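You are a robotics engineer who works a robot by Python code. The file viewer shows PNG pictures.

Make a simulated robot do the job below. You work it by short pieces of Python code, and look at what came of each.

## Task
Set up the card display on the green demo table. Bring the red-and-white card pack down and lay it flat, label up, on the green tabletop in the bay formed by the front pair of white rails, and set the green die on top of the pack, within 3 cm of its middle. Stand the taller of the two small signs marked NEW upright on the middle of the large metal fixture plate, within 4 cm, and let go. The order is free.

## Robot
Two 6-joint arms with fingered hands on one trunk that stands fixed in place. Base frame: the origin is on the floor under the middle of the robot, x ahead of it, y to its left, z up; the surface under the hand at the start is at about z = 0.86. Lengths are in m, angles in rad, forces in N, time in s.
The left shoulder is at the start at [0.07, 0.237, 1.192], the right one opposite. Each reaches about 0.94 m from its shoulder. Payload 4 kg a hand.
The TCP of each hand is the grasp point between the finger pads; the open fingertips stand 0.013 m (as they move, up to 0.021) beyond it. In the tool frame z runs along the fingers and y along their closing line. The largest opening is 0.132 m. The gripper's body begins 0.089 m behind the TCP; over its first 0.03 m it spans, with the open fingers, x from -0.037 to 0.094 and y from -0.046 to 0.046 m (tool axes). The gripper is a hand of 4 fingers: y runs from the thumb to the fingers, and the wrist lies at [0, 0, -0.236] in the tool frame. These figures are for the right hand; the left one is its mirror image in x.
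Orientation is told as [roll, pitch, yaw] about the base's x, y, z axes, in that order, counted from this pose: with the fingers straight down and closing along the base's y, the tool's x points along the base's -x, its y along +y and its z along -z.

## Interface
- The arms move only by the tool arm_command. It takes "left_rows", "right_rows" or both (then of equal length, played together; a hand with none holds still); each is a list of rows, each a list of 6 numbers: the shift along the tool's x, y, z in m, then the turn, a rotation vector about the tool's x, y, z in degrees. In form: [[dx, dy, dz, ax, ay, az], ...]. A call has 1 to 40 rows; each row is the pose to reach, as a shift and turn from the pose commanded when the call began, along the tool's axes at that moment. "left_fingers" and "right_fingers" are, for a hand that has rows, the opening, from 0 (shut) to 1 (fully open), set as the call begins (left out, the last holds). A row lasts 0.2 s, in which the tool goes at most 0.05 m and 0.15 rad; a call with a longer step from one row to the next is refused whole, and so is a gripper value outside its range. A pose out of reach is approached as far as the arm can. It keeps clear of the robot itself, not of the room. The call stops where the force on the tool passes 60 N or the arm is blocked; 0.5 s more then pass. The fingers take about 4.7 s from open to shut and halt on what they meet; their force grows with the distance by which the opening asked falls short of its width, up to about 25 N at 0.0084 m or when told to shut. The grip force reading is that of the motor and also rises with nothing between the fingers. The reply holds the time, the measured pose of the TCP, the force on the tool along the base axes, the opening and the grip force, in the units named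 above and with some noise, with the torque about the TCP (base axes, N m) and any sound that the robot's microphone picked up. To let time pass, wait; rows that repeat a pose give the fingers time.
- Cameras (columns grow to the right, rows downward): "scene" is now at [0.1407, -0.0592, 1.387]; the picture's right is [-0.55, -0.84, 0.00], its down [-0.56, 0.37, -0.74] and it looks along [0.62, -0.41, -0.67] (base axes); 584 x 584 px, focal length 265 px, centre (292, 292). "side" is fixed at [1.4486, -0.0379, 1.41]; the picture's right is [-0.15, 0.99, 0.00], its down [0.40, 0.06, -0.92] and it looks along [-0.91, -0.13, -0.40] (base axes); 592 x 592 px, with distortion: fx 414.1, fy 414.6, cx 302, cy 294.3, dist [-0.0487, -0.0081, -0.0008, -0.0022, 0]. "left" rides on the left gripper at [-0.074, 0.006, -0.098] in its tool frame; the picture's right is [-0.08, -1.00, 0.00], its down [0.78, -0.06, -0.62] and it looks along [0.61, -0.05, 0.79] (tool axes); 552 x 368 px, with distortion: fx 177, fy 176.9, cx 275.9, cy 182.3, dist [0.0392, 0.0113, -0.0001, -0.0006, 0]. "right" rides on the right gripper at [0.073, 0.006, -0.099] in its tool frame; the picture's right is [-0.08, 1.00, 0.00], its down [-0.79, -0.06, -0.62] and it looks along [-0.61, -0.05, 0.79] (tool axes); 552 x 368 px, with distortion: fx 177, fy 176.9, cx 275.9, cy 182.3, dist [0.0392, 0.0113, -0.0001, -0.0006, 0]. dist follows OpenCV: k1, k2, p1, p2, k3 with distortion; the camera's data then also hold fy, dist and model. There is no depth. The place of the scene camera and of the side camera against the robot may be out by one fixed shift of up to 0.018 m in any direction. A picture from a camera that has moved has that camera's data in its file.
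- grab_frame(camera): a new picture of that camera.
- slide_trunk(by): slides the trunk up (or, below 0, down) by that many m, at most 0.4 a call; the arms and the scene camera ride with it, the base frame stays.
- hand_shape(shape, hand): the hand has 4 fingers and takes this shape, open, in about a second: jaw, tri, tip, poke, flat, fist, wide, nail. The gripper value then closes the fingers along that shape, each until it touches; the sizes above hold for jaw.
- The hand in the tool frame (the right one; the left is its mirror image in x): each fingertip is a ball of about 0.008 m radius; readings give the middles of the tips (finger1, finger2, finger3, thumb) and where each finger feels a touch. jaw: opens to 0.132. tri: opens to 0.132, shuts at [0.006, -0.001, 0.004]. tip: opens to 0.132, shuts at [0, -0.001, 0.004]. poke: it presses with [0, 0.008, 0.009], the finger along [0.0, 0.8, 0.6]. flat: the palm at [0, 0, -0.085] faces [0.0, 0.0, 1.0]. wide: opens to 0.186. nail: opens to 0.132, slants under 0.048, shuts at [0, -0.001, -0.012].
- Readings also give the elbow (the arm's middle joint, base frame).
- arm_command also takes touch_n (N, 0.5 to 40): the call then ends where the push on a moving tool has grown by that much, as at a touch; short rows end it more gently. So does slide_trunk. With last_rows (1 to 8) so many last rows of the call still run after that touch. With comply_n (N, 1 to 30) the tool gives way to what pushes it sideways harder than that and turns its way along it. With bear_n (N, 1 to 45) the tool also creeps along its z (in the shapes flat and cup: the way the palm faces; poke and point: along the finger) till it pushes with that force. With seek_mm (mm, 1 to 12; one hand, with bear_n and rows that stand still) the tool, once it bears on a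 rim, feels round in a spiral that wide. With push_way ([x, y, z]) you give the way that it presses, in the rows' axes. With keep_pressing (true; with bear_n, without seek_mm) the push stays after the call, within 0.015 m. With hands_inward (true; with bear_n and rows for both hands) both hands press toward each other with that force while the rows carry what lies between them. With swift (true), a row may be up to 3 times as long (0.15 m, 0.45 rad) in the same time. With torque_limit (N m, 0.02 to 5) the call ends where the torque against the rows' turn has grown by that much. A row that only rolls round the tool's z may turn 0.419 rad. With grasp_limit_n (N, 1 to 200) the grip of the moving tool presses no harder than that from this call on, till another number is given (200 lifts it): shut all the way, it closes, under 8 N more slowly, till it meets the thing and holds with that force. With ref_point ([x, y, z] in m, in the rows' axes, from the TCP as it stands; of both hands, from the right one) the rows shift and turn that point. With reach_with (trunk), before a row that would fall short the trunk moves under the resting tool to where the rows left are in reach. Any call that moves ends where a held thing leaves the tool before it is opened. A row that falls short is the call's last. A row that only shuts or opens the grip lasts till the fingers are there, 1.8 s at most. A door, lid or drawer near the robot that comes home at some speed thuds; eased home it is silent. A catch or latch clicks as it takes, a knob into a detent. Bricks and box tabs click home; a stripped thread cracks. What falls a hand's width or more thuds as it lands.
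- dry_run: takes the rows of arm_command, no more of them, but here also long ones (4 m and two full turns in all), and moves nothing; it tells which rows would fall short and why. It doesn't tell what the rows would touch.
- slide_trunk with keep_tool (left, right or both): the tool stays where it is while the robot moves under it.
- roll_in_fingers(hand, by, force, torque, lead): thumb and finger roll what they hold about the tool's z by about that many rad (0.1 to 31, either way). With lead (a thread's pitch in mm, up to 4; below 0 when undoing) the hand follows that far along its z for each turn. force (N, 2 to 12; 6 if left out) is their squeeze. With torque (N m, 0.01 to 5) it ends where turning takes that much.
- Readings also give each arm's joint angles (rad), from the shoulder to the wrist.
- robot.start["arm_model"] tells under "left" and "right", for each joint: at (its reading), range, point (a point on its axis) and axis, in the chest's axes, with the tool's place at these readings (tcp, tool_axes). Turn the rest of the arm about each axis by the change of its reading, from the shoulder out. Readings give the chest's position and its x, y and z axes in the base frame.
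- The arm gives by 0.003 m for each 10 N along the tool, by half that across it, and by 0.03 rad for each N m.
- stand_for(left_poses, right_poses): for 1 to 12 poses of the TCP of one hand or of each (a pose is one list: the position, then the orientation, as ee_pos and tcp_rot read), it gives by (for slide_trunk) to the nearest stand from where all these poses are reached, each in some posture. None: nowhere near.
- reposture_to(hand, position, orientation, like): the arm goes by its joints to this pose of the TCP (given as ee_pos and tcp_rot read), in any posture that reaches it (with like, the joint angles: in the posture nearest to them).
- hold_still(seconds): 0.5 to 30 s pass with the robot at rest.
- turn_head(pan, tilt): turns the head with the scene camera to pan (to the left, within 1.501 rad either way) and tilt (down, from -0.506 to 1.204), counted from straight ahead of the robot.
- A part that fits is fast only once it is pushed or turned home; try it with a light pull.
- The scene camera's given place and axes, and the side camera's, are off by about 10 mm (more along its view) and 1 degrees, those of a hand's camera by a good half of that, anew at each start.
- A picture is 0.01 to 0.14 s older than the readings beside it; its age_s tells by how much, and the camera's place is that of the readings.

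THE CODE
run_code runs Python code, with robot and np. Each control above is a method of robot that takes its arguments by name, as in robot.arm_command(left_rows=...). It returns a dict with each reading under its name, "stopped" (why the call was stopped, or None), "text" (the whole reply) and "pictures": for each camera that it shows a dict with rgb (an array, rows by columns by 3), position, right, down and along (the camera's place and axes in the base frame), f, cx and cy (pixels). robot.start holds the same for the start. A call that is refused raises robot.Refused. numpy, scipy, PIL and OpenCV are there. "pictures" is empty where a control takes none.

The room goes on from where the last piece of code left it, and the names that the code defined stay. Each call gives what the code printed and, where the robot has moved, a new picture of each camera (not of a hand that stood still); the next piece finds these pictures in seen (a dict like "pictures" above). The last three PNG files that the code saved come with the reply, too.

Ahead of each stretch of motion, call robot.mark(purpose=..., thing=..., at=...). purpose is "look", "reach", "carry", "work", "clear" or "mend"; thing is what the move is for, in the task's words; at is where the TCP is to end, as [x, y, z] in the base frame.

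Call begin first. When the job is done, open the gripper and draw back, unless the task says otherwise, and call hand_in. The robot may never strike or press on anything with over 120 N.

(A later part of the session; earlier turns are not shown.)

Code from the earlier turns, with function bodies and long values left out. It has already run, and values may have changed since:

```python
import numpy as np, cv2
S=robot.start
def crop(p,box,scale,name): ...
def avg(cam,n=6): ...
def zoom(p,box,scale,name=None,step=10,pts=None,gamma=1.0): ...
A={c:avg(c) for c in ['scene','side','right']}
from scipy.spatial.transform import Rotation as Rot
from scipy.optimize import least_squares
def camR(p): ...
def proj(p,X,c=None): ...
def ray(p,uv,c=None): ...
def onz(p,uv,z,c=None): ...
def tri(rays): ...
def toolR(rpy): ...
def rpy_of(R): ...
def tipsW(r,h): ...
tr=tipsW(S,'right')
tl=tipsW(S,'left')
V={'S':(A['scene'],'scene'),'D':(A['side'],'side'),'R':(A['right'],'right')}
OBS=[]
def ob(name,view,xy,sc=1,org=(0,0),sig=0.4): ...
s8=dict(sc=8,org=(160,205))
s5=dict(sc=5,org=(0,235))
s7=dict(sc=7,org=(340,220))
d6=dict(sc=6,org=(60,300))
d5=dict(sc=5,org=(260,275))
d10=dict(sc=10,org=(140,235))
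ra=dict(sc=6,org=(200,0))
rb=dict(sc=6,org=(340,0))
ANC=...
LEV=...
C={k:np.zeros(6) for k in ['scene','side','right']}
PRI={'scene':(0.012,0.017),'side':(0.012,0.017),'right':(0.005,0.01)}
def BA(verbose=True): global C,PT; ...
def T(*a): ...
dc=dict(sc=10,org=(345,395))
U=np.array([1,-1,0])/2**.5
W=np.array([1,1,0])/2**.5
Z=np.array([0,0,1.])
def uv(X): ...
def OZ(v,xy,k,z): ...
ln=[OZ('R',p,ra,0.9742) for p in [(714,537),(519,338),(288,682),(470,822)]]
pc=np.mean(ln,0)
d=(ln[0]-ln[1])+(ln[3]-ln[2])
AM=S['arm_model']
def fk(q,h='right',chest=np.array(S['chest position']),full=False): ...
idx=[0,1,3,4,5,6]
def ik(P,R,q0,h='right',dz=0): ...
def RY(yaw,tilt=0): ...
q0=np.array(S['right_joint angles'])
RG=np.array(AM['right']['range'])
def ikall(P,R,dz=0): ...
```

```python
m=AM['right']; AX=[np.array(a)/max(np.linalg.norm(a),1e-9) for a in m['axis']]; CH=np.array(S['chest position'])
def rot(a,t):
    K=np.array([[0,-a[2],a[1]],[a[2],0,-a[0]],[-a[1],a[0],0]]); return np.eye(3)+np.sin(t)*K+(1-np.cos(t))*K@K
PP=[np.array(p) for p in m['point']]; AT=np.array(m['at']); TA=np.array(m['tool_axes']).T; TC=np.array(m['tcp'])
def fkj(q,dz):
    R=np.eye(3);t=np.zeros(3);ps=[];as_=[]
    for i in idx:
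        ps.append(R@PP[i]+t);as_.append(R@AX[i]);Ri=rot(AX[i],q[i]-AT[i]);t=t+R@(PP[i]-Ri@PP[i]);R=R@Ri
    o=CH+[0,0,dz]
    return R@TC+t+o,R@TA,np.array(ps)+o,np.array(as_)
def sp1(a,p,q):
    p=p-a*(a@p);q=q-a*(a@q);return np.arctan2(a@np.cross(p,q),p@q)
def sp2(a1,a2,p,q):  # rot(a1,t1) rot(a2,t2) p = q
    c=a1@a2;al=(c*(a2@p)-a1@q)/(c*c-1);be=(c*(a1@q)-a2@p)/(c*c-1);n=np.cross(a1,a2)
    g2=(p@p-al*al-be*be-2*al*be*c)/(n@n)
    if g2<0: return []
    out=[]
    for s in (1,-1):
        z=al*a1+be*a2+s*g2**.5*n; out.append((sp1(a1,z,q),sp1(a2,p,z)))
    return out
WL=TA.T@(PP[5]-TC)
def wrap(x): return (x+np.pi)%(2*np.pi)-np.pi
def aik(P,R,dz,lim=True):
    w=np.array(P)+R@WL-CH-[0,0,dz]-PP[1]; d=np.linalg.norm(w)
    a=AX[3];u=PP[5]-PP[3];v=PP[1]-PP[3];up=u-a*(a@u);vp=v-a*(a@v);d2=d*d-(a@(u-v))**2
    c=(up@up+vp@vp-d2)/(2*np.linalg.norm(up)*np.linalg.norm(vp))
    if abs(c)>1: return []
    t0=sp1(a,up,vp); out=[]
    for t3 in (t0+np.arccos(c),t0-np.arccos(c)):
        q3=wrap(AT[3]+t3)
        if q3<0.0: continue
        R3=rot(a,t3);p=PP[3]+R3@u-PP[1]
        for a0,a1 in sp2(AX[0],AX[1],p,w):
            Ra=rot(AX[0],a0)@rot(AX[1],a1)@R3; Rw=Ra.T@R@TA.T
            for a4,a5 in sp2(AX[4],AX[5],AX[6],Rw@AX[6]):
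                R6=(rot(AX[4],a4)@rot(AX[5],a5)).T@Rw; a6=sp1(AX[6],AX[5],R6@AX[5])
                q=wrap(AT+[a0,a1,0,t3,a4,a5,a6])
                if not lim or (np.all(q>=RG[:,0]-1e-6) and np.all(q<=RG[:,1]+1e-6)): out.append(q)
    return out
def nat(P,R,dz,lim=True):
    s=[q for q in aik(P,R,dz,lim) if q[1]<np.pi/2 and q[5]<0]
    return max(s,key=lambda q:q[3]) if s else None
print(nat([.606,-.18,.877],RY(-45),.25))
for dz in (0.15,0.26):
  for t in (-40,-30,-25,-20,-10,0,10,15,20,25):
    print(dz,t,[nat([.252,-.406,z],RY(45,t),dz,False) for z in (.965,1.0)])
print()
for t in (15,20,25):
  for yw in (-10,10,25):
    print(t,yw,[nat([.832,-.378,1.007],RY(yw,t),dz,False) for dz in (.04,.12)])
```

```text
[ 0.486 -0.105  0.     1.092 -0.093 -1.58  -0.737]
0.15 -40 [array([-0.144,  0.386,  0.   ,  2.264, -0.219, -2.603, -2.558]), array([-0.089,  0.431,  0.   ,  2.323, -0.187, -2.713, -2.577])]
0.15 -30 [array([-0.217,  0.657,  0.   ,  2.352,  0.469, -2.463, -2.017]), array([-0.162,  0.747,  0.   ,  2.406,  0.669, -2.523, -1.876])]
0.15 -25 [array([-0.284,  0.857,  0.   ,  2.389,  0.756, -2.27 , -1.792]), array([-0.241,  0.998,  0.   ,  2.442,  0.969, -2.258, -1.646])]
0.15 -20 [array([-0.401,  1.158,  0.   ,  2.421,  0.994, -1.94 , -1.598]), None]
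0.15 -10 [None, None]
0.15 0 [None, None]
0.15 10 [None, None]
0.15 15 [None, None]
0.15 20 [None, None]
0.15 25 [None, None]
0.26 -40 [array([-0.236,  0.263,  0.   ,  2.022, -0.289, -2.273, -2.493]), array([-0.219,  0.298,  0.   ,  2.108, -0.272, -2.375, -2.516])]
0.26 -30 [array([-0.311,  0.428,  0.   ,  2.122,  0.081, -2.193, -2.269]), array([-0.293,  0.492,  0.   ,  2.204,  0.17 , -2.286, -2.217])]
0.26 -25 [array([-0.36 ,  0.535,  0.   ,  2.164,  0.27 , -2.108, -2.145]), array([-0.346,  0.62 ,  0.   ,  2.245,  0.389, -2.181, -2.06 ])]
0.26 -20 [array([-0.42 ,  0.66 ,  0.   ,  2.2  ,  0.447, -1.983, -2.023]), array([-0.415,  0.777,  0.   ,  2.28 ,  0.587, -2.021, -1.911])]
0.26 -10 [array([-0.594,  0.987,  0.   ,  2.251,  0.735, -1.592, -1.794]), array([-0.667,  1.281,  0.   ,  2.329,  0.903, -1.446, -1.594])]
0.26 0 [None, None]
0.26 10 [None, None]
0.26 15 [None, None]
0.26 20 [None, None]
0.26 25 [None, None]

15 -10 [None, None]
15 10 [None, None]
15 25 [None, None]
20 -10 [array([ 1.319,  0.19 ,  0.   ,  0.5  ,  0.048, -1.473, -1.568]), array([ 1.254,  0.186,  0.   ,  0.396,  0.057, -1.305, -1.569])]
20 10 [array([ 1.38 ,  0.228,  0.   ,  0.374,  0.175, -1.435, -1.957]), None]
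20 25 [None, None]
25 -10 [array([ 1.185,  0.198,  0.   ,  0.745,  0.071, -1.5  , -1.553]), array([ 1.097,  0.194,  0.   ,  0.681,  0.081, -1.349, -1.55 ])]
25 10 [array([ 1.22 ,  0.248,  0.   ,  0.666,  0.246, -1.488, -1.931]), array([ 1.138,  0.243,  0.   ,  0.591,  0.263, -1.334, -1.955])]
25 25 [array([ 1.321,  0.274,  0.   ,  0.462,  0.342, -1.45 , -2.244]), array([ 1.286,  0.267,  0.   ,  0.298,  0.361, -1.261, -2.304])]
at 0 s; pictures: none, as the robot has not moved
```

```python
def XYZ(u,v,z): return U*u+W*v+Z*z
def pose(P,R): return [float(x) for x in list(P)+list(rpy_of(R))]
G={'pre':(XYZ(.66,-.03,1.10),RY(-43.6)),'packup':(XYZ(.66,-.081,1.02),RY(-43.6)),'pack':(XYZ(.66,-.081,.972),RY(-43.6)),'bay':(XYZ(.578,.30,.877),RY(-45)),
'die':(XYZ(.928,-.027,.925),RY(-45,27)),'dieplace':(XYZ(.566,.30,.915),RY(-45,27)),'dieplaceup':(XYZ(.566,.30,1.0),RY(-45,27)),
'sign':(XYZ(.464,-.095,.975),RY(-135,19)),'signup':(XYZ(.464,-.095,1.0),RY(-135,17))}
for k,(P,R) in G.items():
    print(k,P,nat(P,R,.26,False),robot.stand_for(right_poses=[pose(P,R)]))
print(robot.stand_for(right_poses=[pose(*g) for g in G.values()]))
for t in (15,17,19,21):
    for yw in (-10,-30):
        P=np.array([.832,-.378,1.017])-0.014*np.array([np.cos(np.radians(yw)),np.sin(np.radians(yw)),0])
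        print(t,yw,nat(P,RY(yw,t),.06),robot.stand_for(right_poses=[pose(P,RY(yw,t))]))
```

```text
pre [ 0.445 -0.488  1.1  ] [ 0.064  1.064  0.     1.872  1.101 -1.777 -0.542] {'stopped': None, 'text': 'by: 0.0', 'by': 0.0, 'pictures': {}}
packup [ 0.409 -0.524  1.02 ] [-0.202  1.165  0.     1.796  1.132 -1.462 -0.602] {'stopped': None, 'text': 'by: -0.1', 'by': -0.1, 'pictures': {}}
pack [ 0.409 -0.524  0.972] [-0.163  0.998  0.     1.711  0.983 -1.485 -0.692] {'stopped': None, 'text': 'by: -0.2', 'by': -0.2, 'pictures': {}}
bay [ 0.621 -0.197  0.877] [ 0.541 -0.07   0.     0.978 -0.06  -1.521 -0.746] {'stopped': None, 'text': 'by: 0.1', 'by': 0.1, 'pictures': {}}
die [ 0.637 -0.675  0.925] [ 0.652  0.584  0.     0.6    0.293 -0.919 -1.196] {'stopped': None, 'text': 'by: 0.0', 'by': 0.0, 'pictures': {}}
dieplace [ 0.612 -0.188  0.915] [ 0.276 -0.276  0.     1.367 -0.621 -1.338 -0.702] {'stopped': None, 'text': 'by: None', 'by': None, 'pictures': {}}
dieplaceup [ 0.612 -0.188  1.   ] [ 0.303 -0.326  0.     1.571 -0.653 -1.53  -0.829] {'stopped': None, 'text': 'by: None', 'by': None, 'pictures': {}}
sign [ 0.261 -0.395  0.975] [-0.386  0.63   0.     2.221  0.439 -2.026  1.11 ] {'stopped': None, 'text': 'by: -0.1', 'by': -0.1, 'pictures': {}}
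signup [ 0.261 -0.395  1.   ] [-0.407  0.772  0.     2.289  0.607 -1.989  1.241] {'stopped': None, 'text': 'by: -0.1', 'by': -0.1, 'pictures': {}}
{'stopped': None, 'text': 'by: None', 'by': None, 'pictures': {}}
15 -10 [ 1.376  0.187  0.     0.374  0.037 -1.491 -1.573] {'stopped': None, 'text': 'by: None', 'by': None, 'pictures': {}}
15 -30 None {'stopped': None, 'text': 'by: None', 'by': None, 'pictures': {}}
17 -10 [ 1.291  0.191  0.     0.537  0.053 -1.536 -1.566] {'stopped': None, 'text': 'by: None', 'by': None, 'pictures': {}}
17 -30 [ 1.342  0.147  0.     0.439 -0.077 -1.507 -1.191] {'stopped': None, 'text': 'by: None', 'by': None, 'pictures': {}}
19 -10 [ 1.233  0.194  0.     0.645  0.063 -1.553 -1.559] {'stopped': None, 'text': 'by: None', 'by': None, 'pictures': {}}
19 -30 [ 1.275  0.145  0.     0.566 -0.083 -1.537 -1.189] {'stopped': None, 'text': 'by: None', 'by': None, 'pictures': {}}
21 -10 [ 1.186  0.197  0.     0.732  0.072 -1.558 -1.553] {'stopped': None, 'text': 'by: None', 'by': None, 'pictures': {}}
21 -30 [ 1.225  0.142  0.     0.66  -0.091 -1.549 -1.187] {'stopped': None, 'text': 'by: None', 'by': None, 'pictures': {}}
at 0 s; pictures: scene, side
```

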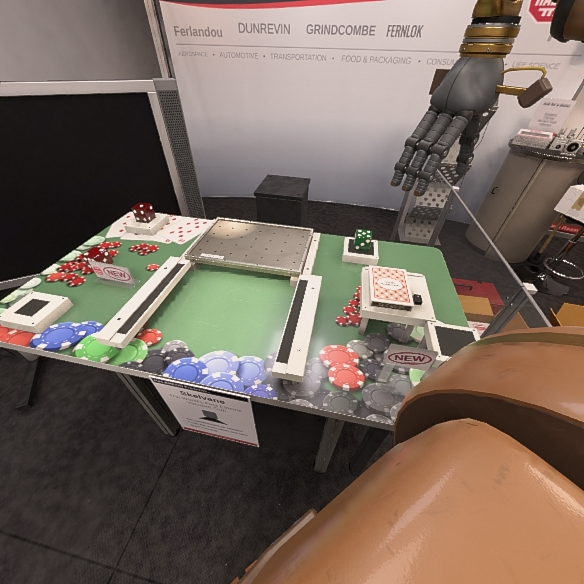

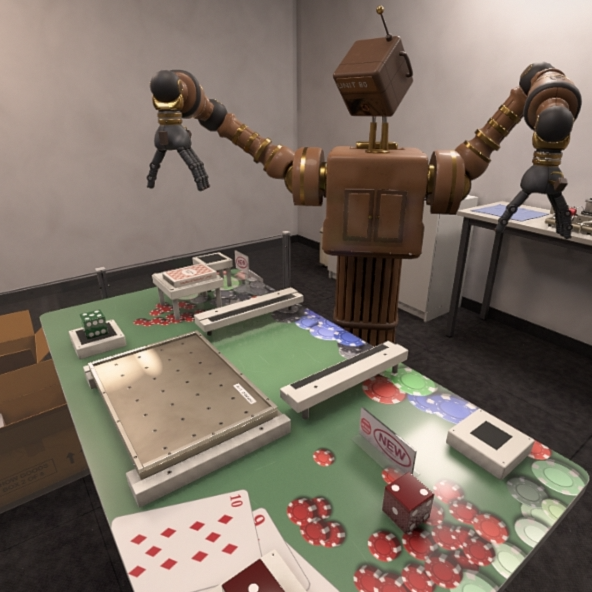

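```python
import time
for k in ['pack','sign']:
  for dz in (-.1,-.2,-.3):
    print(k,dz,[(q,fkj(q,dz)[2][2]) for q in aik(*G[k],dz)])
t0=time.time()
for t in (25,30,35,45):
    for yw in (-10,):
        P=np.array([.832,-.378,1.017])-0.014*np.array([np.cos(np.radians(yw)),np.sin(np.radians(yw)),0])
        print(t,yw,nat(P,RY(yw,t),.0),robot.stand_for(right_poses=[pose(P,RY(yw,t))])['by'])
for v,yw,t in [(.3,-45,10),(.3,-25,27),(.3,0,27),(.25,-45,27),(.2,-45,27)]:
    P=XYZ(.566,v,.915);print(v,yw,t,[nat(P,RY(yw,t),dz) for dz in (0.1,.2)],robot.stand_for(right_poses=[pose(P,RY(yw,t))])['by'])
print(time.time()-t0)
```

```text
pack -0.1 []
pack -0.2 [(array([ 0.182,  2.057,  0.   ,  1.761,  2.08 , -1.662, -0.641]), array([ 0.071, -0.554,  1.162])), (array([ 0.182,  2.057,  0.   ,  1.761, -1.062,  1.662,  2.5  ]), array([ 0.071, -0.554,  1.162]))]
pack -0.3 [(array([ 0.111,  2.339,  0.   ,  1.543,  2.336, -1.701, -0.83 ]), array([ 0.074, -0.495,  1.142])), (array([ 0.111,  2.339,  0.   ,  1.543, -0.805,  1.701,  2.312]), array([ 0.074, -0.495,  1.142]))]
sign -0.1 [(array([ 0.304,  1.84 ,  0.   ,  2.481,  2.001, -1.884,  1.655]), array([ 0.072, -0.582,  1.192])), (array([ 0.304,  1.84 ,  0.   ,  2.481, -1.14 ,  1.884, -1.487]), array([ 0.072, -0.582,  1.192]))]
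sign -0.2 [(array([ 0.365,  2.366,  0.   ,  2.321,  2.322, -1.695,  1.297]), array([ 0.009, -0.488,  1.242])), (array([ 0.365,  2.366,  0.   ,  2.321, -0.82 ,  1.695, -1.845]), array([ 0.009, -0.488,  1.242]))]
sign -0.3 []
25 -10 [ 1.202  0.202  0.     0.864  0.072 -1.636 -1.549] 0.0
30 -10 [ 1.117  0.21   0.     1.009  0.087 -1.609 -1.534] 0.0
35 -10 [ 1.042  0.218  0.     1.127  0.097 -1.565 -1.52 ] 0.0
45 -10 [ 0.907  0.232  0.     1.309  0.108 -1.439 -1.491] 0.0
0.3 -45 10 [array([ 0.521, -0.202,  0.   ,  1.575, -0.336, -1.969, -0.846]), array([ 0.432, -0.177,  0.   ,  1.413, -0.295, -1.725, -0.784])] 0.1
0.3 -25 27 [array([ 0.316, -0.308,  0.   ,  1.802, -0.501, -1.659, -1.265]), array([ 0.225, -0.257,  0.   ,  1.626, -0.45 , -1.417, -1.161])] None
0.3 0 27 [array([ 0.296, -0.169,  0.   ,  1.864, -0.168, -1.684, -1.62 ]), array([ 0.197, -0.14 ,  0.   ,  1.688, -0.137, -1.413, -1.587])] 0.0
0.25 -45 27 [array([ 0.28 , -0.31 ,  0.   ,  1.855, -0.646, -1.737, -0.992]), array([ 0.185, -0.256,  0.   ,  1.68 , -0.581, -1.51 , -0.851])] None
0.2 -45 27 [array([ 0.196, -0.221,  0.   ,  1.996, -0.56 , -1.792, -1.018]), array([ 0.089, -0.178,  0.   ,  1.819, -0.499, -1.545, -0.88 ])] None
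0.5838663578033447
at 0 s; pictures: scene, side
```

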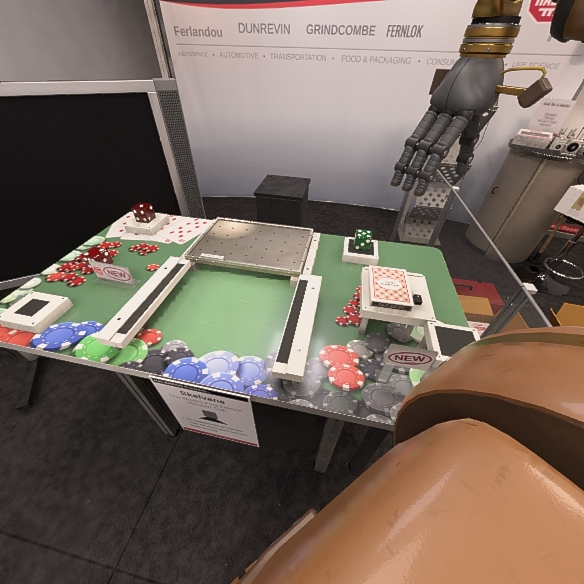

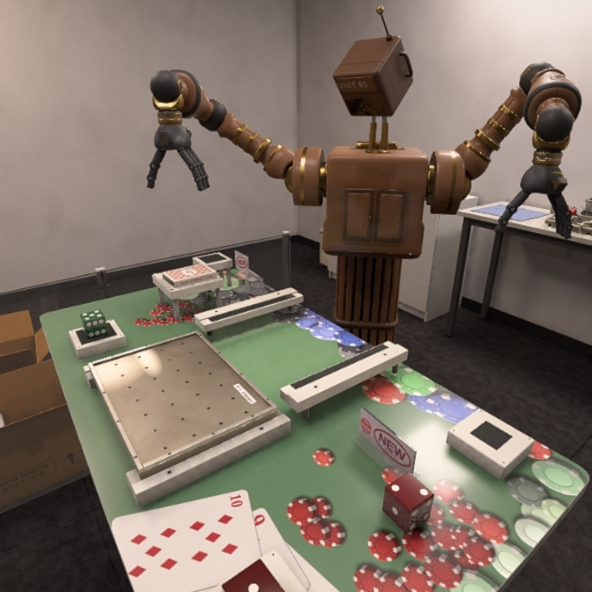

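```python
cur={'P':np.array(S['right_ee_pos']),'R':RY(0)}
def rows_of(ps):
    return [[float(x) for x in np.concatenate([cur['R'].T@(np.array(P)-cur['P']),np.degrees(Rot.from_matrix(cur['R'].T@R).as_rotvec())])] for P,R in ps]
ps=[(cur['P']+U*s,RY(0)) for s in np.arange(0.16,0.23,0.005)]
print([(i+1,round(np.linalg.norm(P+R@WL-CH-PP[1]),3)) for i,(P,R) in enumerate(ps)])
print(robot.dry_run(right_rows=rows_of(ps)))
ps=[]
for q5 in np.arange(1.85,2.1,.02):
    q=AT.copy();q[5]=q5;ps.append(fkj(q,0)[:2])
print(list(enumerate(np.arange(1.85,2.1,.02).round(2),1)))
print(robot.dry_run(right_rows=rows_of(ps))['text'])
```

```text
[(1, np.float64(0.652)), (2, np.float64(0.657)), (3, np.float64(0.662)), (4, np.float64(0.666)), (5, np.float64(0.671)), (6, np.float64(0.675)), (7, np.float64(0.68)), (8, np.float64(0.685)), (9, np.float64(0.689)), (10, np.float64(0.694)), (11, np.float64(0.698)), (12, np.float64(0.703)), (13, np.float64(0.708)), (14, np.float64(0.712)), (15, np.float64(0.717))]
{'stopped': None, 'text': 'right hand would fall short: row 13, 14, 15 (row 13: the arm is stretched; short by 0.006 m and 0.0 rad; the last pose is in reach with the trunk moved by 0.05 m; with reach_with the robot looks for a place from which the rows are in reach)\nright fingertips at the last pose, as now bent (base frame): [[0.535, -0.617, 1.216], [0.558, -0.617, 1.216], [0.581, -0.617, 1.216], [0.558, -0.766, 1.217]]', 'right hand would fall short': 'row 13, 14, 15 (row 13: the arm is stretched; short by 0.006 m and 0.0 rad; the last pose is in reach with the trunk moved by 0.05 m; with reach_with the robot looks for a place from which the rows are in reach)', 'right fingertips at the last pose, as now bent (base frame)': [[0.535, -0.617, 1.216], [0.558, -0.617, 1.216], [0.581, -0.617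, 1.216], [0.558, -0.766, 1.217]], 'pictures': {}}
[(1, np.float64(1.85)), (2, np.float64(1.87)), (3, np.float64(1.89)), (4, np.float64(1.91)), (5, np.float64(1.93)), (6, np.float64(1.95)), (7, np.float64(1.97)), (8, np.float64(1.99)), (9, np.float64(2.01)), (10, np.float64(2.03)), (11, np.float64(2.05)), (12, np.float64(2.07)), (13, np.float64(2.09))]
right hand would fall short: row 10, 11, 12, 13 (row 10: joint 5 at its end (1 is at the shoulder); short by 0.005 m and 0.017 rad; no clear posture reaches the last pose from here; it does with the tool turned by [-0.489, 0.0, 0.192] rad about the base axes; with reach_with the robot looks for a place from which the rows are in reach)
right fingertips at the last pose, as now bent (base frame): [[0.286, -0.464, 1.239], [0.307, -0.464, 1.231], [0.329, -0.464, 1.223], [0.309, -0.613, 1.237]]
at 0 s; pictures: scene, side
```

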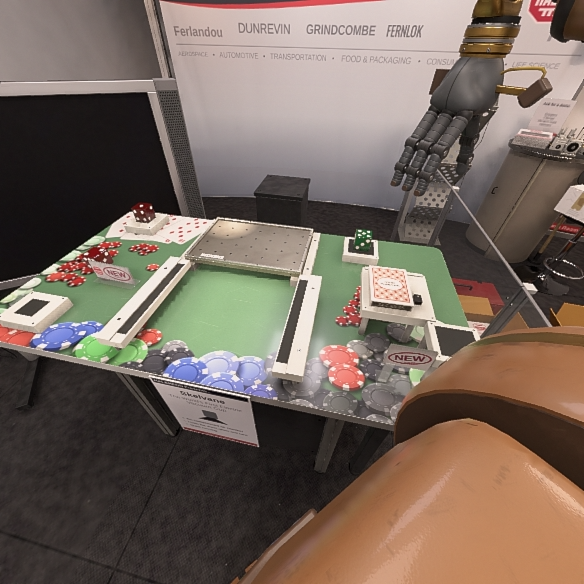

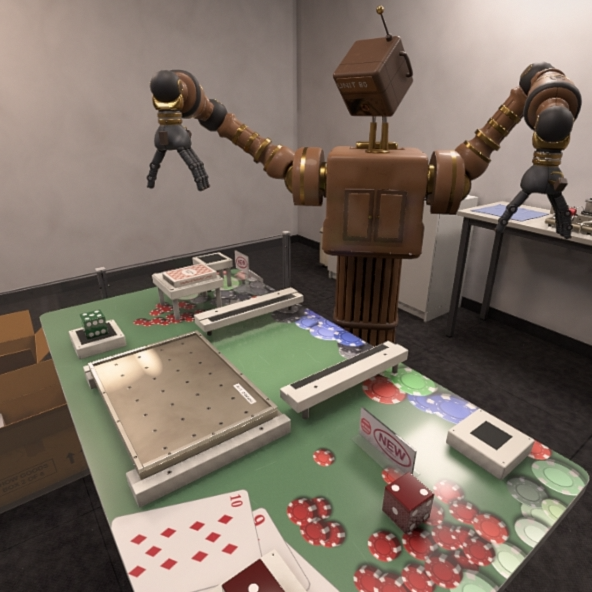

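```python
def dev(qa,qb,dz):
    Ps=np.array([fkj(qa+(qb-qa)*s,dz)[0] for s in np.linspace(0,1,41)]);a,b=Ps[0],Ps[-1]
    s=np.clip((Ps-a)@(b-a)/((b-a)@(b-a)),0,1); return round(np.linalg.norm(Ps-a-s[:,None]*(b-a),axis=1).max(),3),Ps[20]
for u,v,z,t in [(.66,-.03,1.10,0),(.70,-.06,1.1,0),(.70,-.04,1.1,10),(.74,-.08,1.1,20),(.8,-.08,1.1,30)]:
    q=nat(XYZ(u,v,z),RY(-43.6,t),.26)
    print(u,v,z,t,q, dev(AT,q,.26) if q is not None else None)
```

```text
0.66 -0.03 1.1 0 [ 0.064  1.064  0.     1.872  1.101 -1.777 -0.542] (np.float64(0.283), array([ 0.668, -0.512,  1.545]))
0.7 -0.06 1.1 0 [ 0.068  1.132  0.     1.739  1.148 -1.71  -0.656] (np.float64(0.292), array([ 0.669, -0.541,  1.559]))
0.7 -0.04 1.1 10 [ 0.002  1.137  0.     1.879  1.005 -1.612 -0.541] (np.float64(0.279), array([ 0.665, -0.49 ,  1.535]))
0.74 -0.08 1.1 20 None None
0.8 -0.08 1.1 30 [-0.158  1.284  0.     1.783  0.8   -1.197 -0.496] (np.float64(0.268), array([ 0.658, -0.47 ,  1.497]))
at 0 s; pictures: none, as the robot has not moved
```

```python
res=[]
for x in np.arange(.42,.56,.02):
  for y in np.arange(-.58,-.42,.02):
    for t in (0,10):
      P=np.array([x,y,1.11]);R=RY(-43.6,t)
      qs=[nat(P,R,dz) for dz in np.linspace(0,.26,9)]
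      if all(q is not None for q in qs):
          qs=np.array(qs)
          if qs[:,1].max()<1.3 and qs[:,5].min()>-1.96: res.append((np.linalg.norm(P-G['packup'][0]),P,t,qs[:,1].max(),qs[:,5].min(),qs[0]))
for r in sorted(res,key=lambda r:r[0])[:10]: print(r,uv(r[1]),dev(AT,r[-1],0))
```

```text
at 0 s; pictures: none, as the robot has not moved
```

```python
res=[]
for x in np.arange(.42,.66,.02):
  for y in np.arange(-.66,-.40,.02):
    for t in (0,10,20,30):
      P=np.array([x,y,1.10]);R=RY(-43.6,t)
      qs=[nat(P,R,dz) for dz in np.linspace(0,.26,5)]
      if all(q is not None for q in qs):
          qs=np.array(qs)
          if qs[:,1].max()<1.33 and qs[:,5].min()>-1.96: res.append((np.linalg.norm(P-G['packup'][0]),P,t,qs[:,1].max(),qs[:,5].min(),qs[0]))
for r in sorted(res,key=lambda r:r[0])[:14]: print(r,uv(r[1]),dev(AT,r[-1],0))
```

```text
(np.float64(0.18076225480719366), array([ 0.54, -0.62,  1.1 ]), 30, np.float64(1.2584805238084602), np.float64(-1.9281314665417053), array([ 0.654,  1.125,  0.   ,  1.732,  0.797, -1.928, -0.853])) [ 0.82  -0.057  1.1  ] (np.float64(0.334), array([ 0.613, -0.569,  1.471]))
(np.float64(0.1921362739531803), array([ 0.54, -0.64,  1.1 ]), 30, np.float64(1.2955297132282046), np.float64(-1.8850868350333663), array([ 0.649,  1.155,  0.   ,  1.682,  0.815, -1.885, -0.887])) [ 0.834 -0.071  1.1  ] (np.float64(0.337), array([ 0.612, -0.578,  1.474]))
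(np.float64(0.20483579466060683), array([ 0.54, -0.66,  1.1 ]), 30, np.float64(1.3201280308255656), np.float64(-1.8478310479015176), array([ 0.65 ,  1.176,  0.   ,  1.628,  0.824, -1.848, -0.927])) [ 0.849 -0.085  1.1  ] (np.float64(0.341), array([ 0.611, -0.589,  1.478]))
(np.float64(0.20625167809337), array([ 0.56, -0.64,  1.1 ]), 30, np.float64(1.1270361376979743), np.float64(-1.9325575963357826), array([ 0.743,  1.037,  0.   ,  1.618,  0.675, -1.933, -0.974])) [ 0.849 -0.057  1.1  ] (np.float64(0.344), array([ 0.607, -0.603,  1.484]))
(np.float64(0.21813094627301705), array([ 0.56, -0.66,  1.1 ]), 30, np.float64(1.147710349621808), np.float64(-1.8964436213046962), array([ 0.75 ,  1.057,  0.   ,  1.563,  0.682, -1.896, -1.013])) [ 0.863 -0.071  1.1  ] (np.float64(0.348), array([ 0.604, -0.614,  1.488]))
(np.float64(0.22127621124750552), array([ 0.58, -0.64,  1.1 ]), 30, np.float64(1.0122026104382167), np.float64(-1.948430278521026), array([ 0.819,  0.945,  0.   ,  1.55 ,  0.557, -1.948, -1.047])) [ 0.863 -0.042  1.1  ] (np.float64(0.349), array([ 0.602, -0.625,  1.49 ]))
(np.float64(0.23238871889504753), array([ 0.58, -0.66,  1.1 ]), 30, np.float64(1.0323543151106929), np.float64(-1.9126107922212174), array([ 0.83 ,  0.965,  0.   ,  1.494,  0.564, -1.913, -1.084])) [ 0.877 -0.057  1.1  ] (np.float64(0.353), array([ 0.599, -0.636,  1.495]))
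(np.float64(0.23703706168397012), array([ 0.6 , -0.64,  1.1 ]), 30, np.float64(0.9218023293773339), np.float64(-1.9444981973684374), array([ 0.886,  0.868,  0.   ,  1.477,  0.455, -1.944, -1.109])) [ 0.877 -0.028  1.1  ] (np.float64(0.353), array([ 0.599, -0.644,  1.494]))
(np.float64(0.24744276836755807), array([ 0.6 , -0.66,  1.1 ]), 30, np.float64(0.9418135613458123), np.float64(-1.9086100759301026), array([ 0.9  ,  0.888,  0.   ,  1.421,  0.461, -1.909, -1.144])) [ 0.891 -0.042  1.1  ] (np.float64(0.358), array([ 0.594, -0.657,  1.499]))
(np.float64(0.25339687361822333), array([ 0.62, -0.64,  1.1 ]), 30, np.float64(0.8465046852756792), np.float64(-1.9264441267834247), array([ 0.947,  0.803,  0.   ,  1.4  ,  0.366, -1.926, -1.16 ])) [ 0.891 -0.014  1.1  ] (np.float64(0.358), array([ 0.595, -0.663,  1.497]))
(np.float64(0.262282343099147), array([ 0.64, -0.62,  1.1 ]), 30, np.float64(0.7581748846719849), np.float64(-1.933533789944346), array([ 0.99 ,  0.722,  0.   ,  1.372,  0.276, -1.934, -1.174])) [0.891 0.014 1.1  ] (np.float64(0.358), array([ 0.597, -0.67 ,  1.493]))
(np.float64(0.26315647543832277), array([ 0.62, -0.66,  1.1 ]), 30, np.float64(0.8663799383507813), np.float64(-1.8901663007545944), array([ 0.966,  0.822,  0.   ,  1.342,  0.371, -1.89 , -1.194])) [ 0.905 -0.028  1.1  ] (np.float64(0.363), array([ 0.59 , -0.676,  1.502]))
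(np.float64(0.27024689176234645), array([ 0.64, -0.64,  1.1 ]), 30, np.float64(0.781829163832684), np.float64(-1.897417935015648), array([ 1.007,  0.745,  0.   ,  1.317,  0.286, -1.897, -1.203])) [0.905 0.    1.1  ] (np.float64(0.363), array([ 0.592, -0.682,  1.498]))
(np.float64(0.2738139504182859), array([ 0.66, -0.6 ,  1.1 ]), 30, np.float64(0.6758100009951331), np.float64(-1.9310662170642594), array([ 1.03 ,  0.645,  0.   ,  1.336,  0.193, -1.931, -1.183])) [0.891 0.042 1.1  ] (np.float64(0.359), array([ 0.6  , -0.678,  1.489]))
at 0 s; pictures: none, as the robot has not moved
```

```python
def show(r,h='right'):
    print('stopped:',r['stopped'],'| t',r.get('clock'))
    for k in r:
        if k.startswith(h) or k in('chest position',) or (not k.startswith('left') and k not in ('stopped','text','pictures','clock','chest axes','head pan, tilt')): print('  ',k,r[k])
robot.mark(purpose='reach',thing='red-and-white card pack',at=[0.409,-0.524,0.972])
r=robot.slide_trunk(by=0.262); show(r)
Ppre,Rpre=XYZ(.66,-.035,1.10),RY(-43.6)
qpre=nat(Ppre,Rpre,.262);print(qpre)
try:
    r=robot.reposture_to(hand='right',position=[float(x) for x in Ppre],orientation=[float(x) for x in rpy_of(Rpre)],like=[float(x) for x in qpre]); show(r)
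    cur={'P':Ppre,'R':Rpre}
except robot.Refused as e: print('refused',e)
```

```text
stopped: None | t 3.8
   right_ee_pos [0.3955, -0.529, 1.4825]
   right_tcp_rot [-0.001, -0.001, 0.0]
   right_contact_force [0.8, 0.3, 0.4]
   right_wrist_torque [0.0, 0.0, -0.01]
   right_gripper_width 0.1319
   right_grasp_force 0.1
   right_shape jaw
   right_fingertips [[0.0233, 0.0742, 0.0055], [0.0009, 0.0741, 0.0046], [-0.0229, 0.0734, 0.0048], [0.0001, -0.0758, 0.004]]
   right_joint angles [0.213, 2.152, 0.0, 1.688, -0.972, 1.717, 1.67]
   right_elbow [0.0577, -0.5364, 1.6534]
   trunk travel left (down, up) [-0.936, 0.004]
   chest position [0.0015, -0.0002, 1.4534]
[ 0.038  1.094  0.     1.873  1.123 -1.745 -0.538]
stopped: None | t 11.0
   right_ee_pos [0.4418, -0.4914, 1.0996]
   right_tcp_rot [0.002, 0.003, -0.763]
   right_contact_force [0.3, 0.5, -0.6]
   right_wrist_torque [0.01, 0.02, -0.01]
   right_gripper_width 0.132
   right_grasp_force 0.0
   right_shape jaw
   right_fingertips [[0.0233, 0.0742, 0.0055], [0.0009, 0.0741, 0.0046], [-0.0229, 0.0734, 0.0048], [0.0001, -0.0758, 0.004]]
   right_joint angles [0.04, 1.093, 0.0, 1.869, 1.127, -1.744, -0.538]
   right_elbow [0.1074, -0.5554, 1.2904]
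   trunk travel left (down, up) [-0.936, 0.004]
   chest position [-0.0002, 0.0003, 1.4533]
at 11 s; pictures: scene, right, left, side
```

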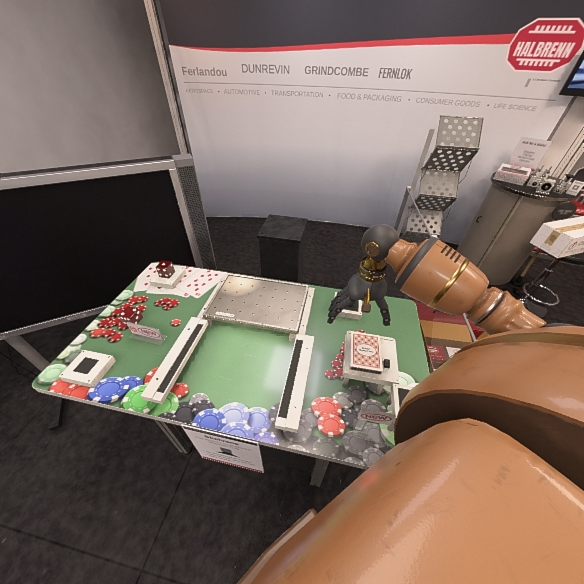

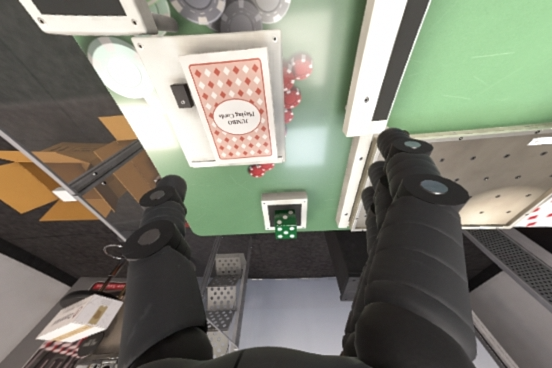

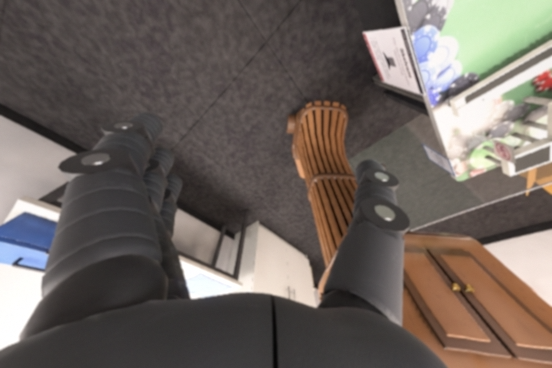

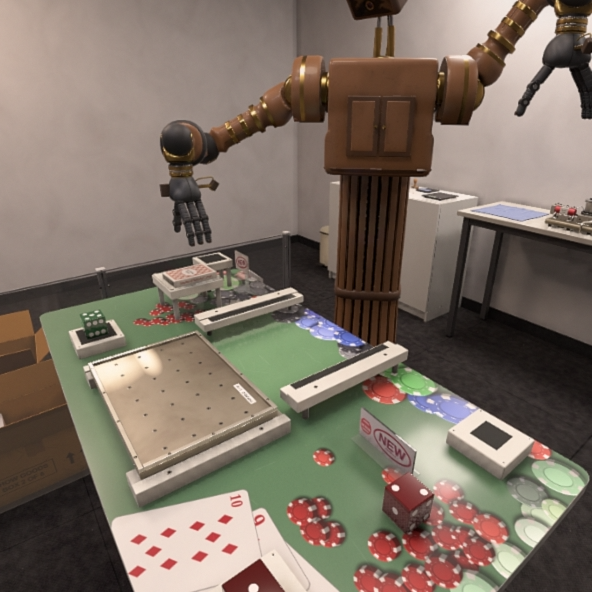

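```python
last=r
V['R2']=(avg('right'),'right');V['S2']=(avg('scene'),'scene')
allp=np.array(list(PT.values()))
zoom(V['R2'][0],(125,10,325,250),6,'a.png',pts=proj(V['R2'][0],allp,C['right']),gamma=1.5)
zoom(V['S2'][0],(270,320,420,450),9,'b.png',pts=proj(V['S2'][0],allp,C['scene']))
zoom(V['R2'][0],(330,80,552,240),6,'c.png',pts=proj(V['R2'][0],allp,C['right']),gamma=1.5)
for n in ['st1','st2','st3','su1','die','rrf','brf','brn']: print(n,proj(V['R2'][0],PT[n],C['right']))
```

```text
st1 [[273.766  37.422]]
st2 [[138.103  45.302]]
st3 [[278.492 157.963]]
su1 [[131.973  20.979]]
die [[285.633 232.745]]
rrf [[365.654  99.273]]
brf [[345.806 214.096]]
brn [[360.384 158.141]]
at 11 s; pictures: a.png, b.png, c.png
```

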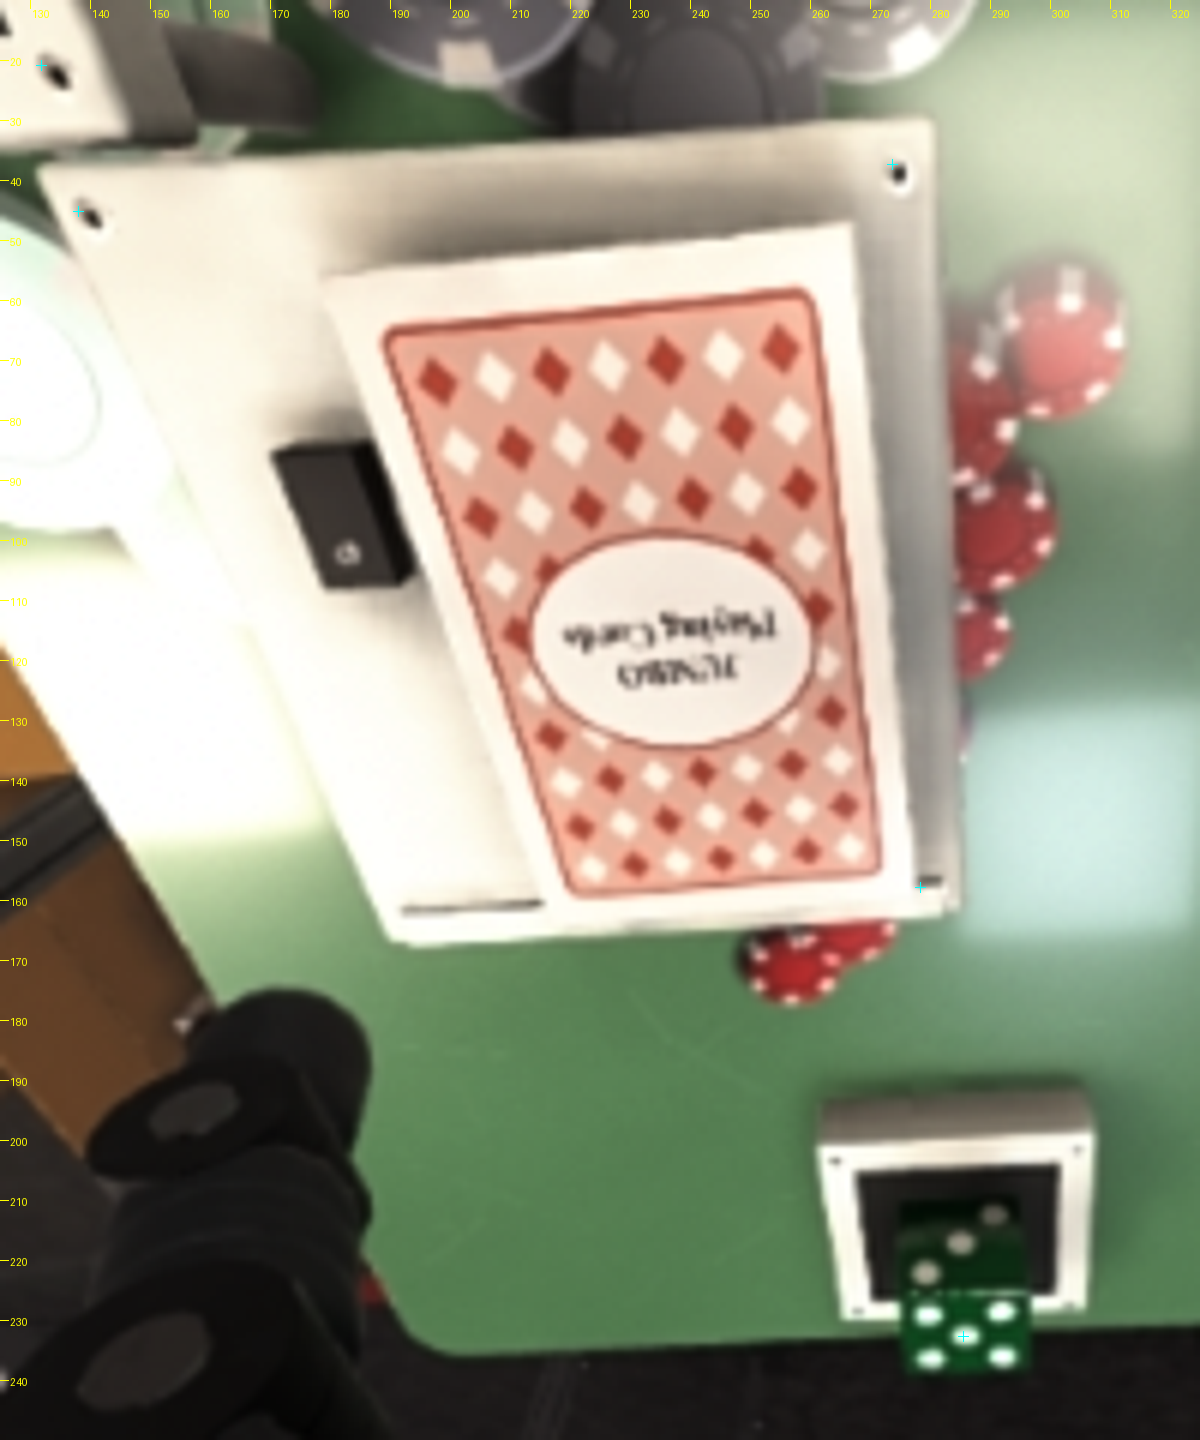

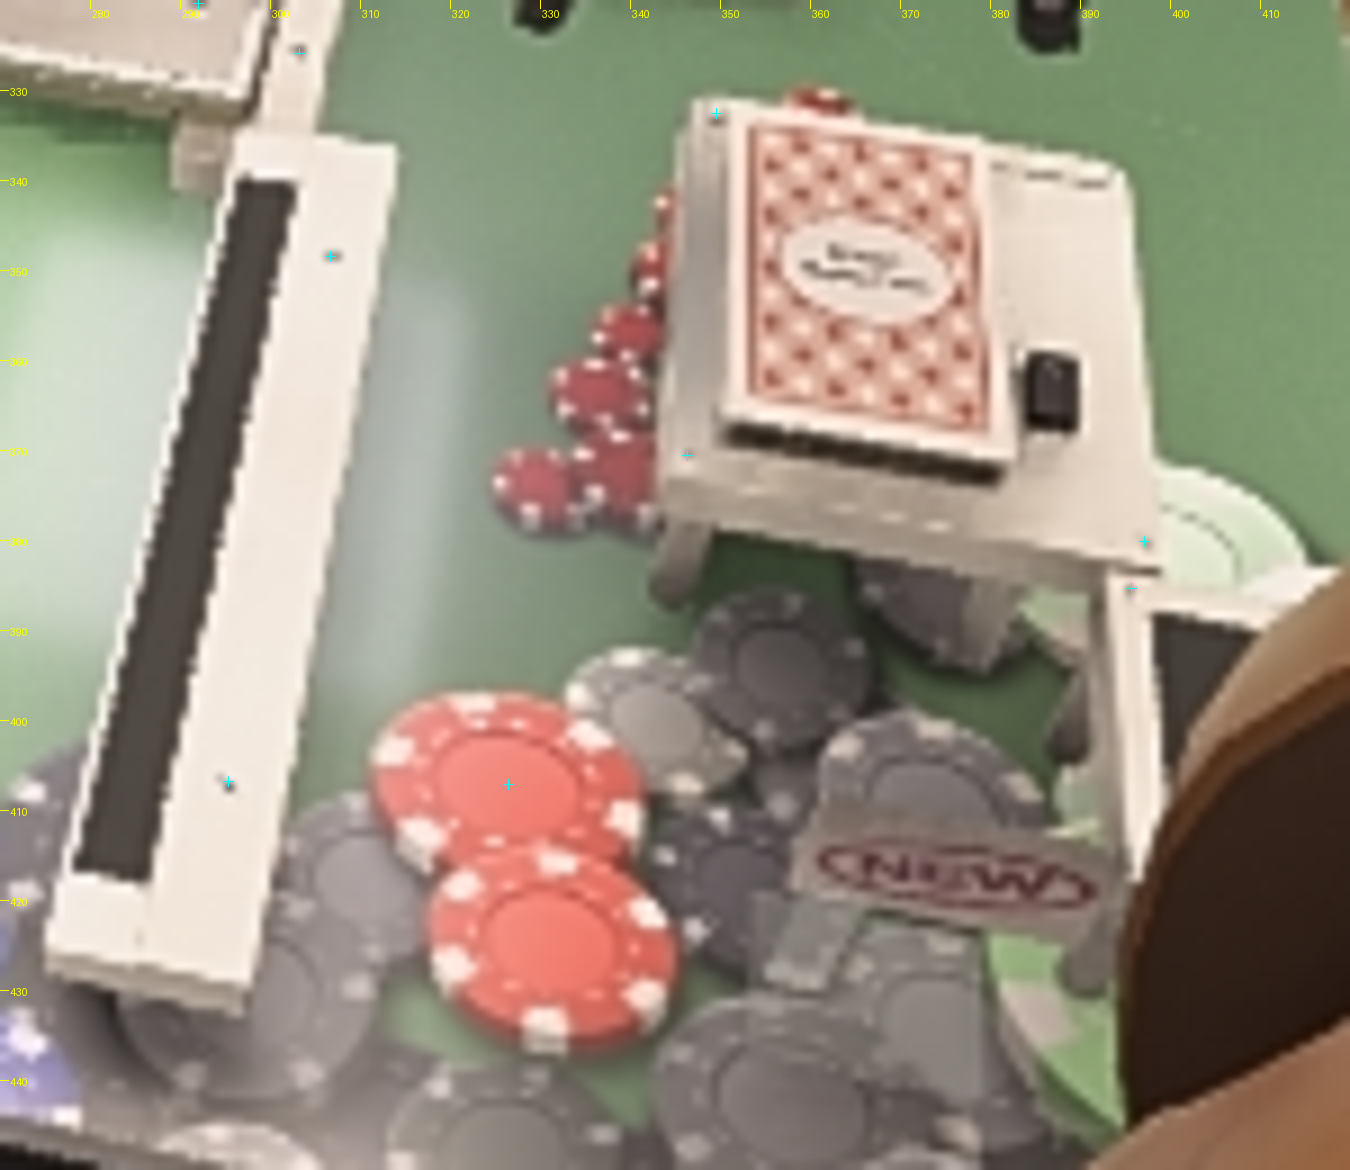

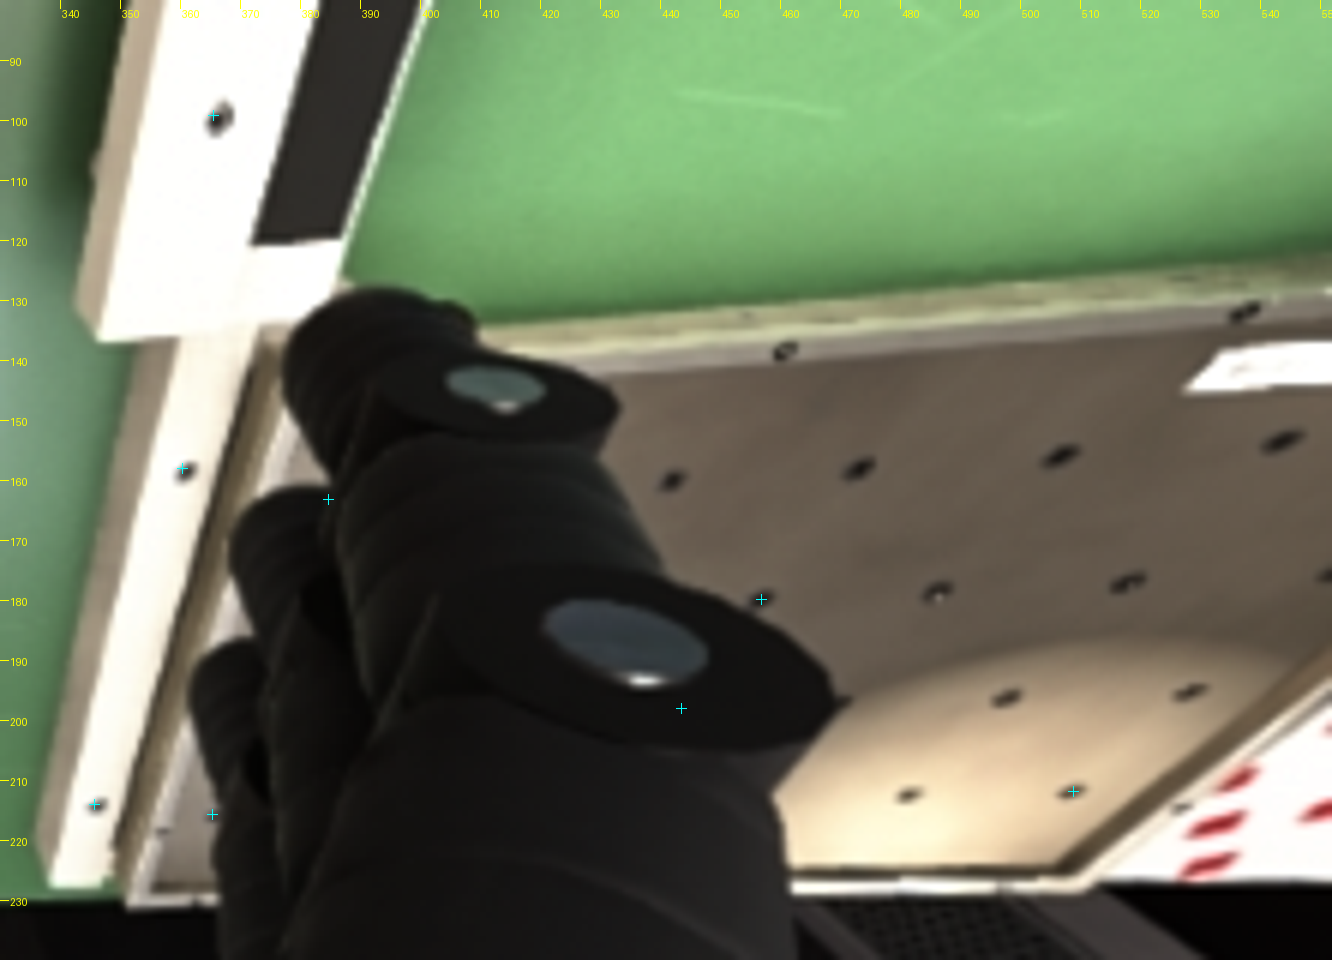

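```python
np.set_printoptions(precision=4)
r2a=dict(sc=6,org=(125,10));r2c=dict(sc=6,org=(330,80));s9=dict(sc=9,org=(270,320))
for n,p in [('st1',(899,173)),('st2',(91,215)),('su1',(55,73)),('die',(965,1336))]: ob(n,'R2',p,**r2a)
for n,p in [('rrf',(220,119)),('brn',(185,471)),('brf',(96,805)),('h00',(1071,792)),('h23',(762,599))]: ob(n,'R2',p,**r2c)
for n,p in [('rrf',(333,257)),('rrn',(229,786)),('brn',(299,52)),('st1',(689,454)),('su1',(1130,589)),('c4',(508,787))]: ob(n,'S2',p,**s9)
# red diamonds on the pack
ob('pk1','R2',(437,381),**r2a);ob('pk1','R',(518,383),**ra);ob('pk1','S2',(970,411),**s9,sig=.6)
ob('pk2','R2',(781,348),**r2a);ob('pk2','R',(680,544),**ra);ob('pk2','S2',(772,383),**s9,sig=.6)
ob('pk3','R2',(843,805),**r2a);ob('pk3','R',(489,772),**ra);ob('pk3','S2',(769,159),**s9,sig=.6)
ob('pk4','R2',(581,826),**r2a);ob('pk4','R',(336,651),**ra)
LEV.append(['pk1','pk2','pk3','pk4'])
BA(False)
for n in ['pk1','pk2','pk3','pk4','st1','st2','die','c1','h13','h23','rrf']: print(n,uv(PT[n]))
print(C)
zt=PT['pk1'][2]
cs=[uv(OZ('R2',p,r2a,zt)) for p in [(852,222),(320,277),(553,922),(916,895)]];print(cs)
ls=[uv(OZ('R2',p,r2a,zt)) for p in [(812,290),(382,332),(571,897),(881,873)]];print(ls,np.mean(ls,0))
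d=(ls[3]-ls[0])+(ls[2]-ls[1]);print(np.degrees(np.arctan2(d[1],d[0])))
print('block',[uv(OZ('R2',p,r2a,.966)) for p in [(270,456),(325,591),(400,588)]])
print('tall top L',uv(T(('S',(357,866),s7),('D',(1085,213),d10),('S2',(820,793),s9))[0]))
print('tall top R',uv(T(('S',(686,925),s7),('D',(947,149),d10),('S2',(1125,848),s9))[0]))
def smooth(ws,vmax=.04,amax=.12,ease=True,n=None):
    """ws: waypoints (P,R) after cur; gives rows along a rounded path"""
    from scipy.interpolate import PchipInterpolator
    ws=[(cur['P'],cur['R'])]+[(np.array(P,float),R) for P,R in ws]
    L=[max(np.linalg.norm(b[0]-a[0])/vmax,Rot.from_matrix(a[1].T@b[1]).magnitude()/amax,1e-3) for a,b in zip(ws,ws[1:])]
    s=np.concatenate([[0],np.cumsum(L)])
    from scipy.spatial.transform import Slerp
    fp=PchipInterpolator(s,np.array([w[0] for w in ws]));fr=Slerp(s,Rot.from_matrix([w[1] for w in ws]))
    ss=np.linspace(0,s[-1],600);Ps=fp(ss);Rs=fr(ss)
    dl=np.maximum(np.linalg.norm(np.diff(Ps,axis=0),axis=1)/vmax,(Rs[:-1].inv()*Rs[1:]).magnitude()/amax)+1e-9;cl=np.concatenate([[0],np.cumsum(dl)])
    N=n or int(np.ceil(cl[-1]+(2 if ease else 0)))
    w=np.array([min(1,(i+1)/3,(N-i)/3) if ease else 1 for i in range(N)]);tt=np.interp(np.cumsum(w)/w.sum()*cl[-1],cl,ss)
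    tt=np.clip(tt,0,s[-1])
    return [(fp(t),fr(t).as_matrix()) for t in tt]
def chk(ps,dz=None):
    dz=last['chest position'][2]-CH[2] if dz is None else dz
    qs=[nat(P,R,dz,False) for P,R in ps]
    print(len(ps),'rows; unreachable',[i for i,q in enumerate(qs) if q is None])
    qs=np.array([q for q in qs if q is not None]);print(' min',qs.min(0),'\n max',qs.max(0),'\n step',np.abs(np.diff(qs,axis=0)).max(0) if len(qs)>1 else '')
def dry(ps): print(robot.dry_run(right_rows=rows_of(ps))['text'])
def go(ps,**kw):
    global cur,last
    r=robot.arm_command(right_rows=rows_of(ps),**kw); last=r
    cur={'P':np.array(ps[-1][0]),'R':ps[-1][1]}
    Pm,Rm=np.array(r['right_ee_pos']),toolR(r['right_tcp_rot'])
    print('err',Pm-cur['P'],Rot.from_matrix(Rm@cur['R'].T).as_rotvec(),'uv',uv(Pm))
    if r['stopped']: cur={'P':Pm,'R':Rm}
    show(r);print('tips uv',[uv(x) for x in tipsW(r,'right')]);return r
dry([G['packup'],G['pack'],G['packup'],(XYZ(.62,.1,1.03),RY(-45)),(XYZ(.578,.3,.97),RY(-45)),G['bay'],(XYZ(.578,.3,.97),RY(-45)),(XYZ(.9,-.027,1.0),RY(-45,27)),G['die'],(XYZ(.9,-.027,1.0),RY(-45,27)),(XYZ(.57,.3,1.0),RY(0,27)),(XYZ(.57,.3,.915),RY(0,27))])
dry([(XYZ(.464,.0,1.04),RY(-135,5)),(XYZ(.464,-.06,1.0),RY(-135,12)),(XYZ(.464,-.095,.972),RY(-135,17)),(XYZ(.464,-.095,1.0),RY(-135,17))])
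```

```text
pk1 [ 0.6057 -0.1135  0.9729]
pk2 [ 0.6038 -0.0517  0.9729]
pk3 [ 0.6908 -0.0495  0.973 ]
pk4 [ 0.6925 -0.1107  0.9729]
st1 [ 0.5821 -0.0296  0.9537]
st2 [ 0.5822 -0.1719  0.9535]
die [ 0.9347 -0.027   0.9411]
c1 [0.7098 0.6071 0.8592]
h13 [0.8817 0.3216 0.9013]
h23 [0.8315 0.3212 0.9012]
rrf [0.6576 0.0973 0.9195]
{'scene': array([ 0.0026,  0.0082,  0.0113, -0.0049,  0.0144, -0.0156]), 'side': array([ 0.0076,  0.0156, -0.0054, -0.0054, -0.0047, -0.0003]), 'right': array([ 0.0014, -0.004 , -0.0026, -0.0024, -0.0072,  0.0034])}
[array([ 0.5878, -0.0377,  0.9729]), array([ 0.5908, -0.1276,  0.9729]), array([ 0.7178, -0.124 ,  0.9729]), array([ 0.7156, -0.0343,  0.9729])]
[array([ 0.5962, -0.0453,  0.9729]), array([ 0.5984, -0.1203,  0.9729]), array([ 0.7111, -0.1178,  0.9729]), array([ 0.709 , -0.0423,  0.9729])] [ 0.6537 -0.0814  0.9729]
1.403367226830644
block [array([ 0.6169, -0.1515,  0.966 ]), array([ 0.641 , -0.1514,  0.966 ]), array([ 0.6411, -0.1361,  0.966 ])]
tall top L [ 0.4643 -0.0673  0.987 ]
tall top R [ 0.4671 -0.1493  0.9857]
every row is in reach
right fingertips at the last pose, as now bent (base frame): [[0.597, -0.117, 0.9], [0.617, -0.117, 0.911], [0.638, -0.117, 0.921], [0.617, -0.266, 0.911]]
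right hand would fall short: row 1, 2 (row 1: joint 5 at its end (1 is at the shoulder); short by 0.026 m and 0.192 rad; another posture of the arm reaches the last pose; with reach_with the robot looks for a place from which the rows are in reach)
right fingertips at the last pose, as now bent (base frame): [[0.328, -0.433, 0.988], [0.312, -0.449, 0.995], [0.297, -0.464, 1.002], [0.207, -0.343, 0.996]]
at 11 s; pictures: scene, side
```

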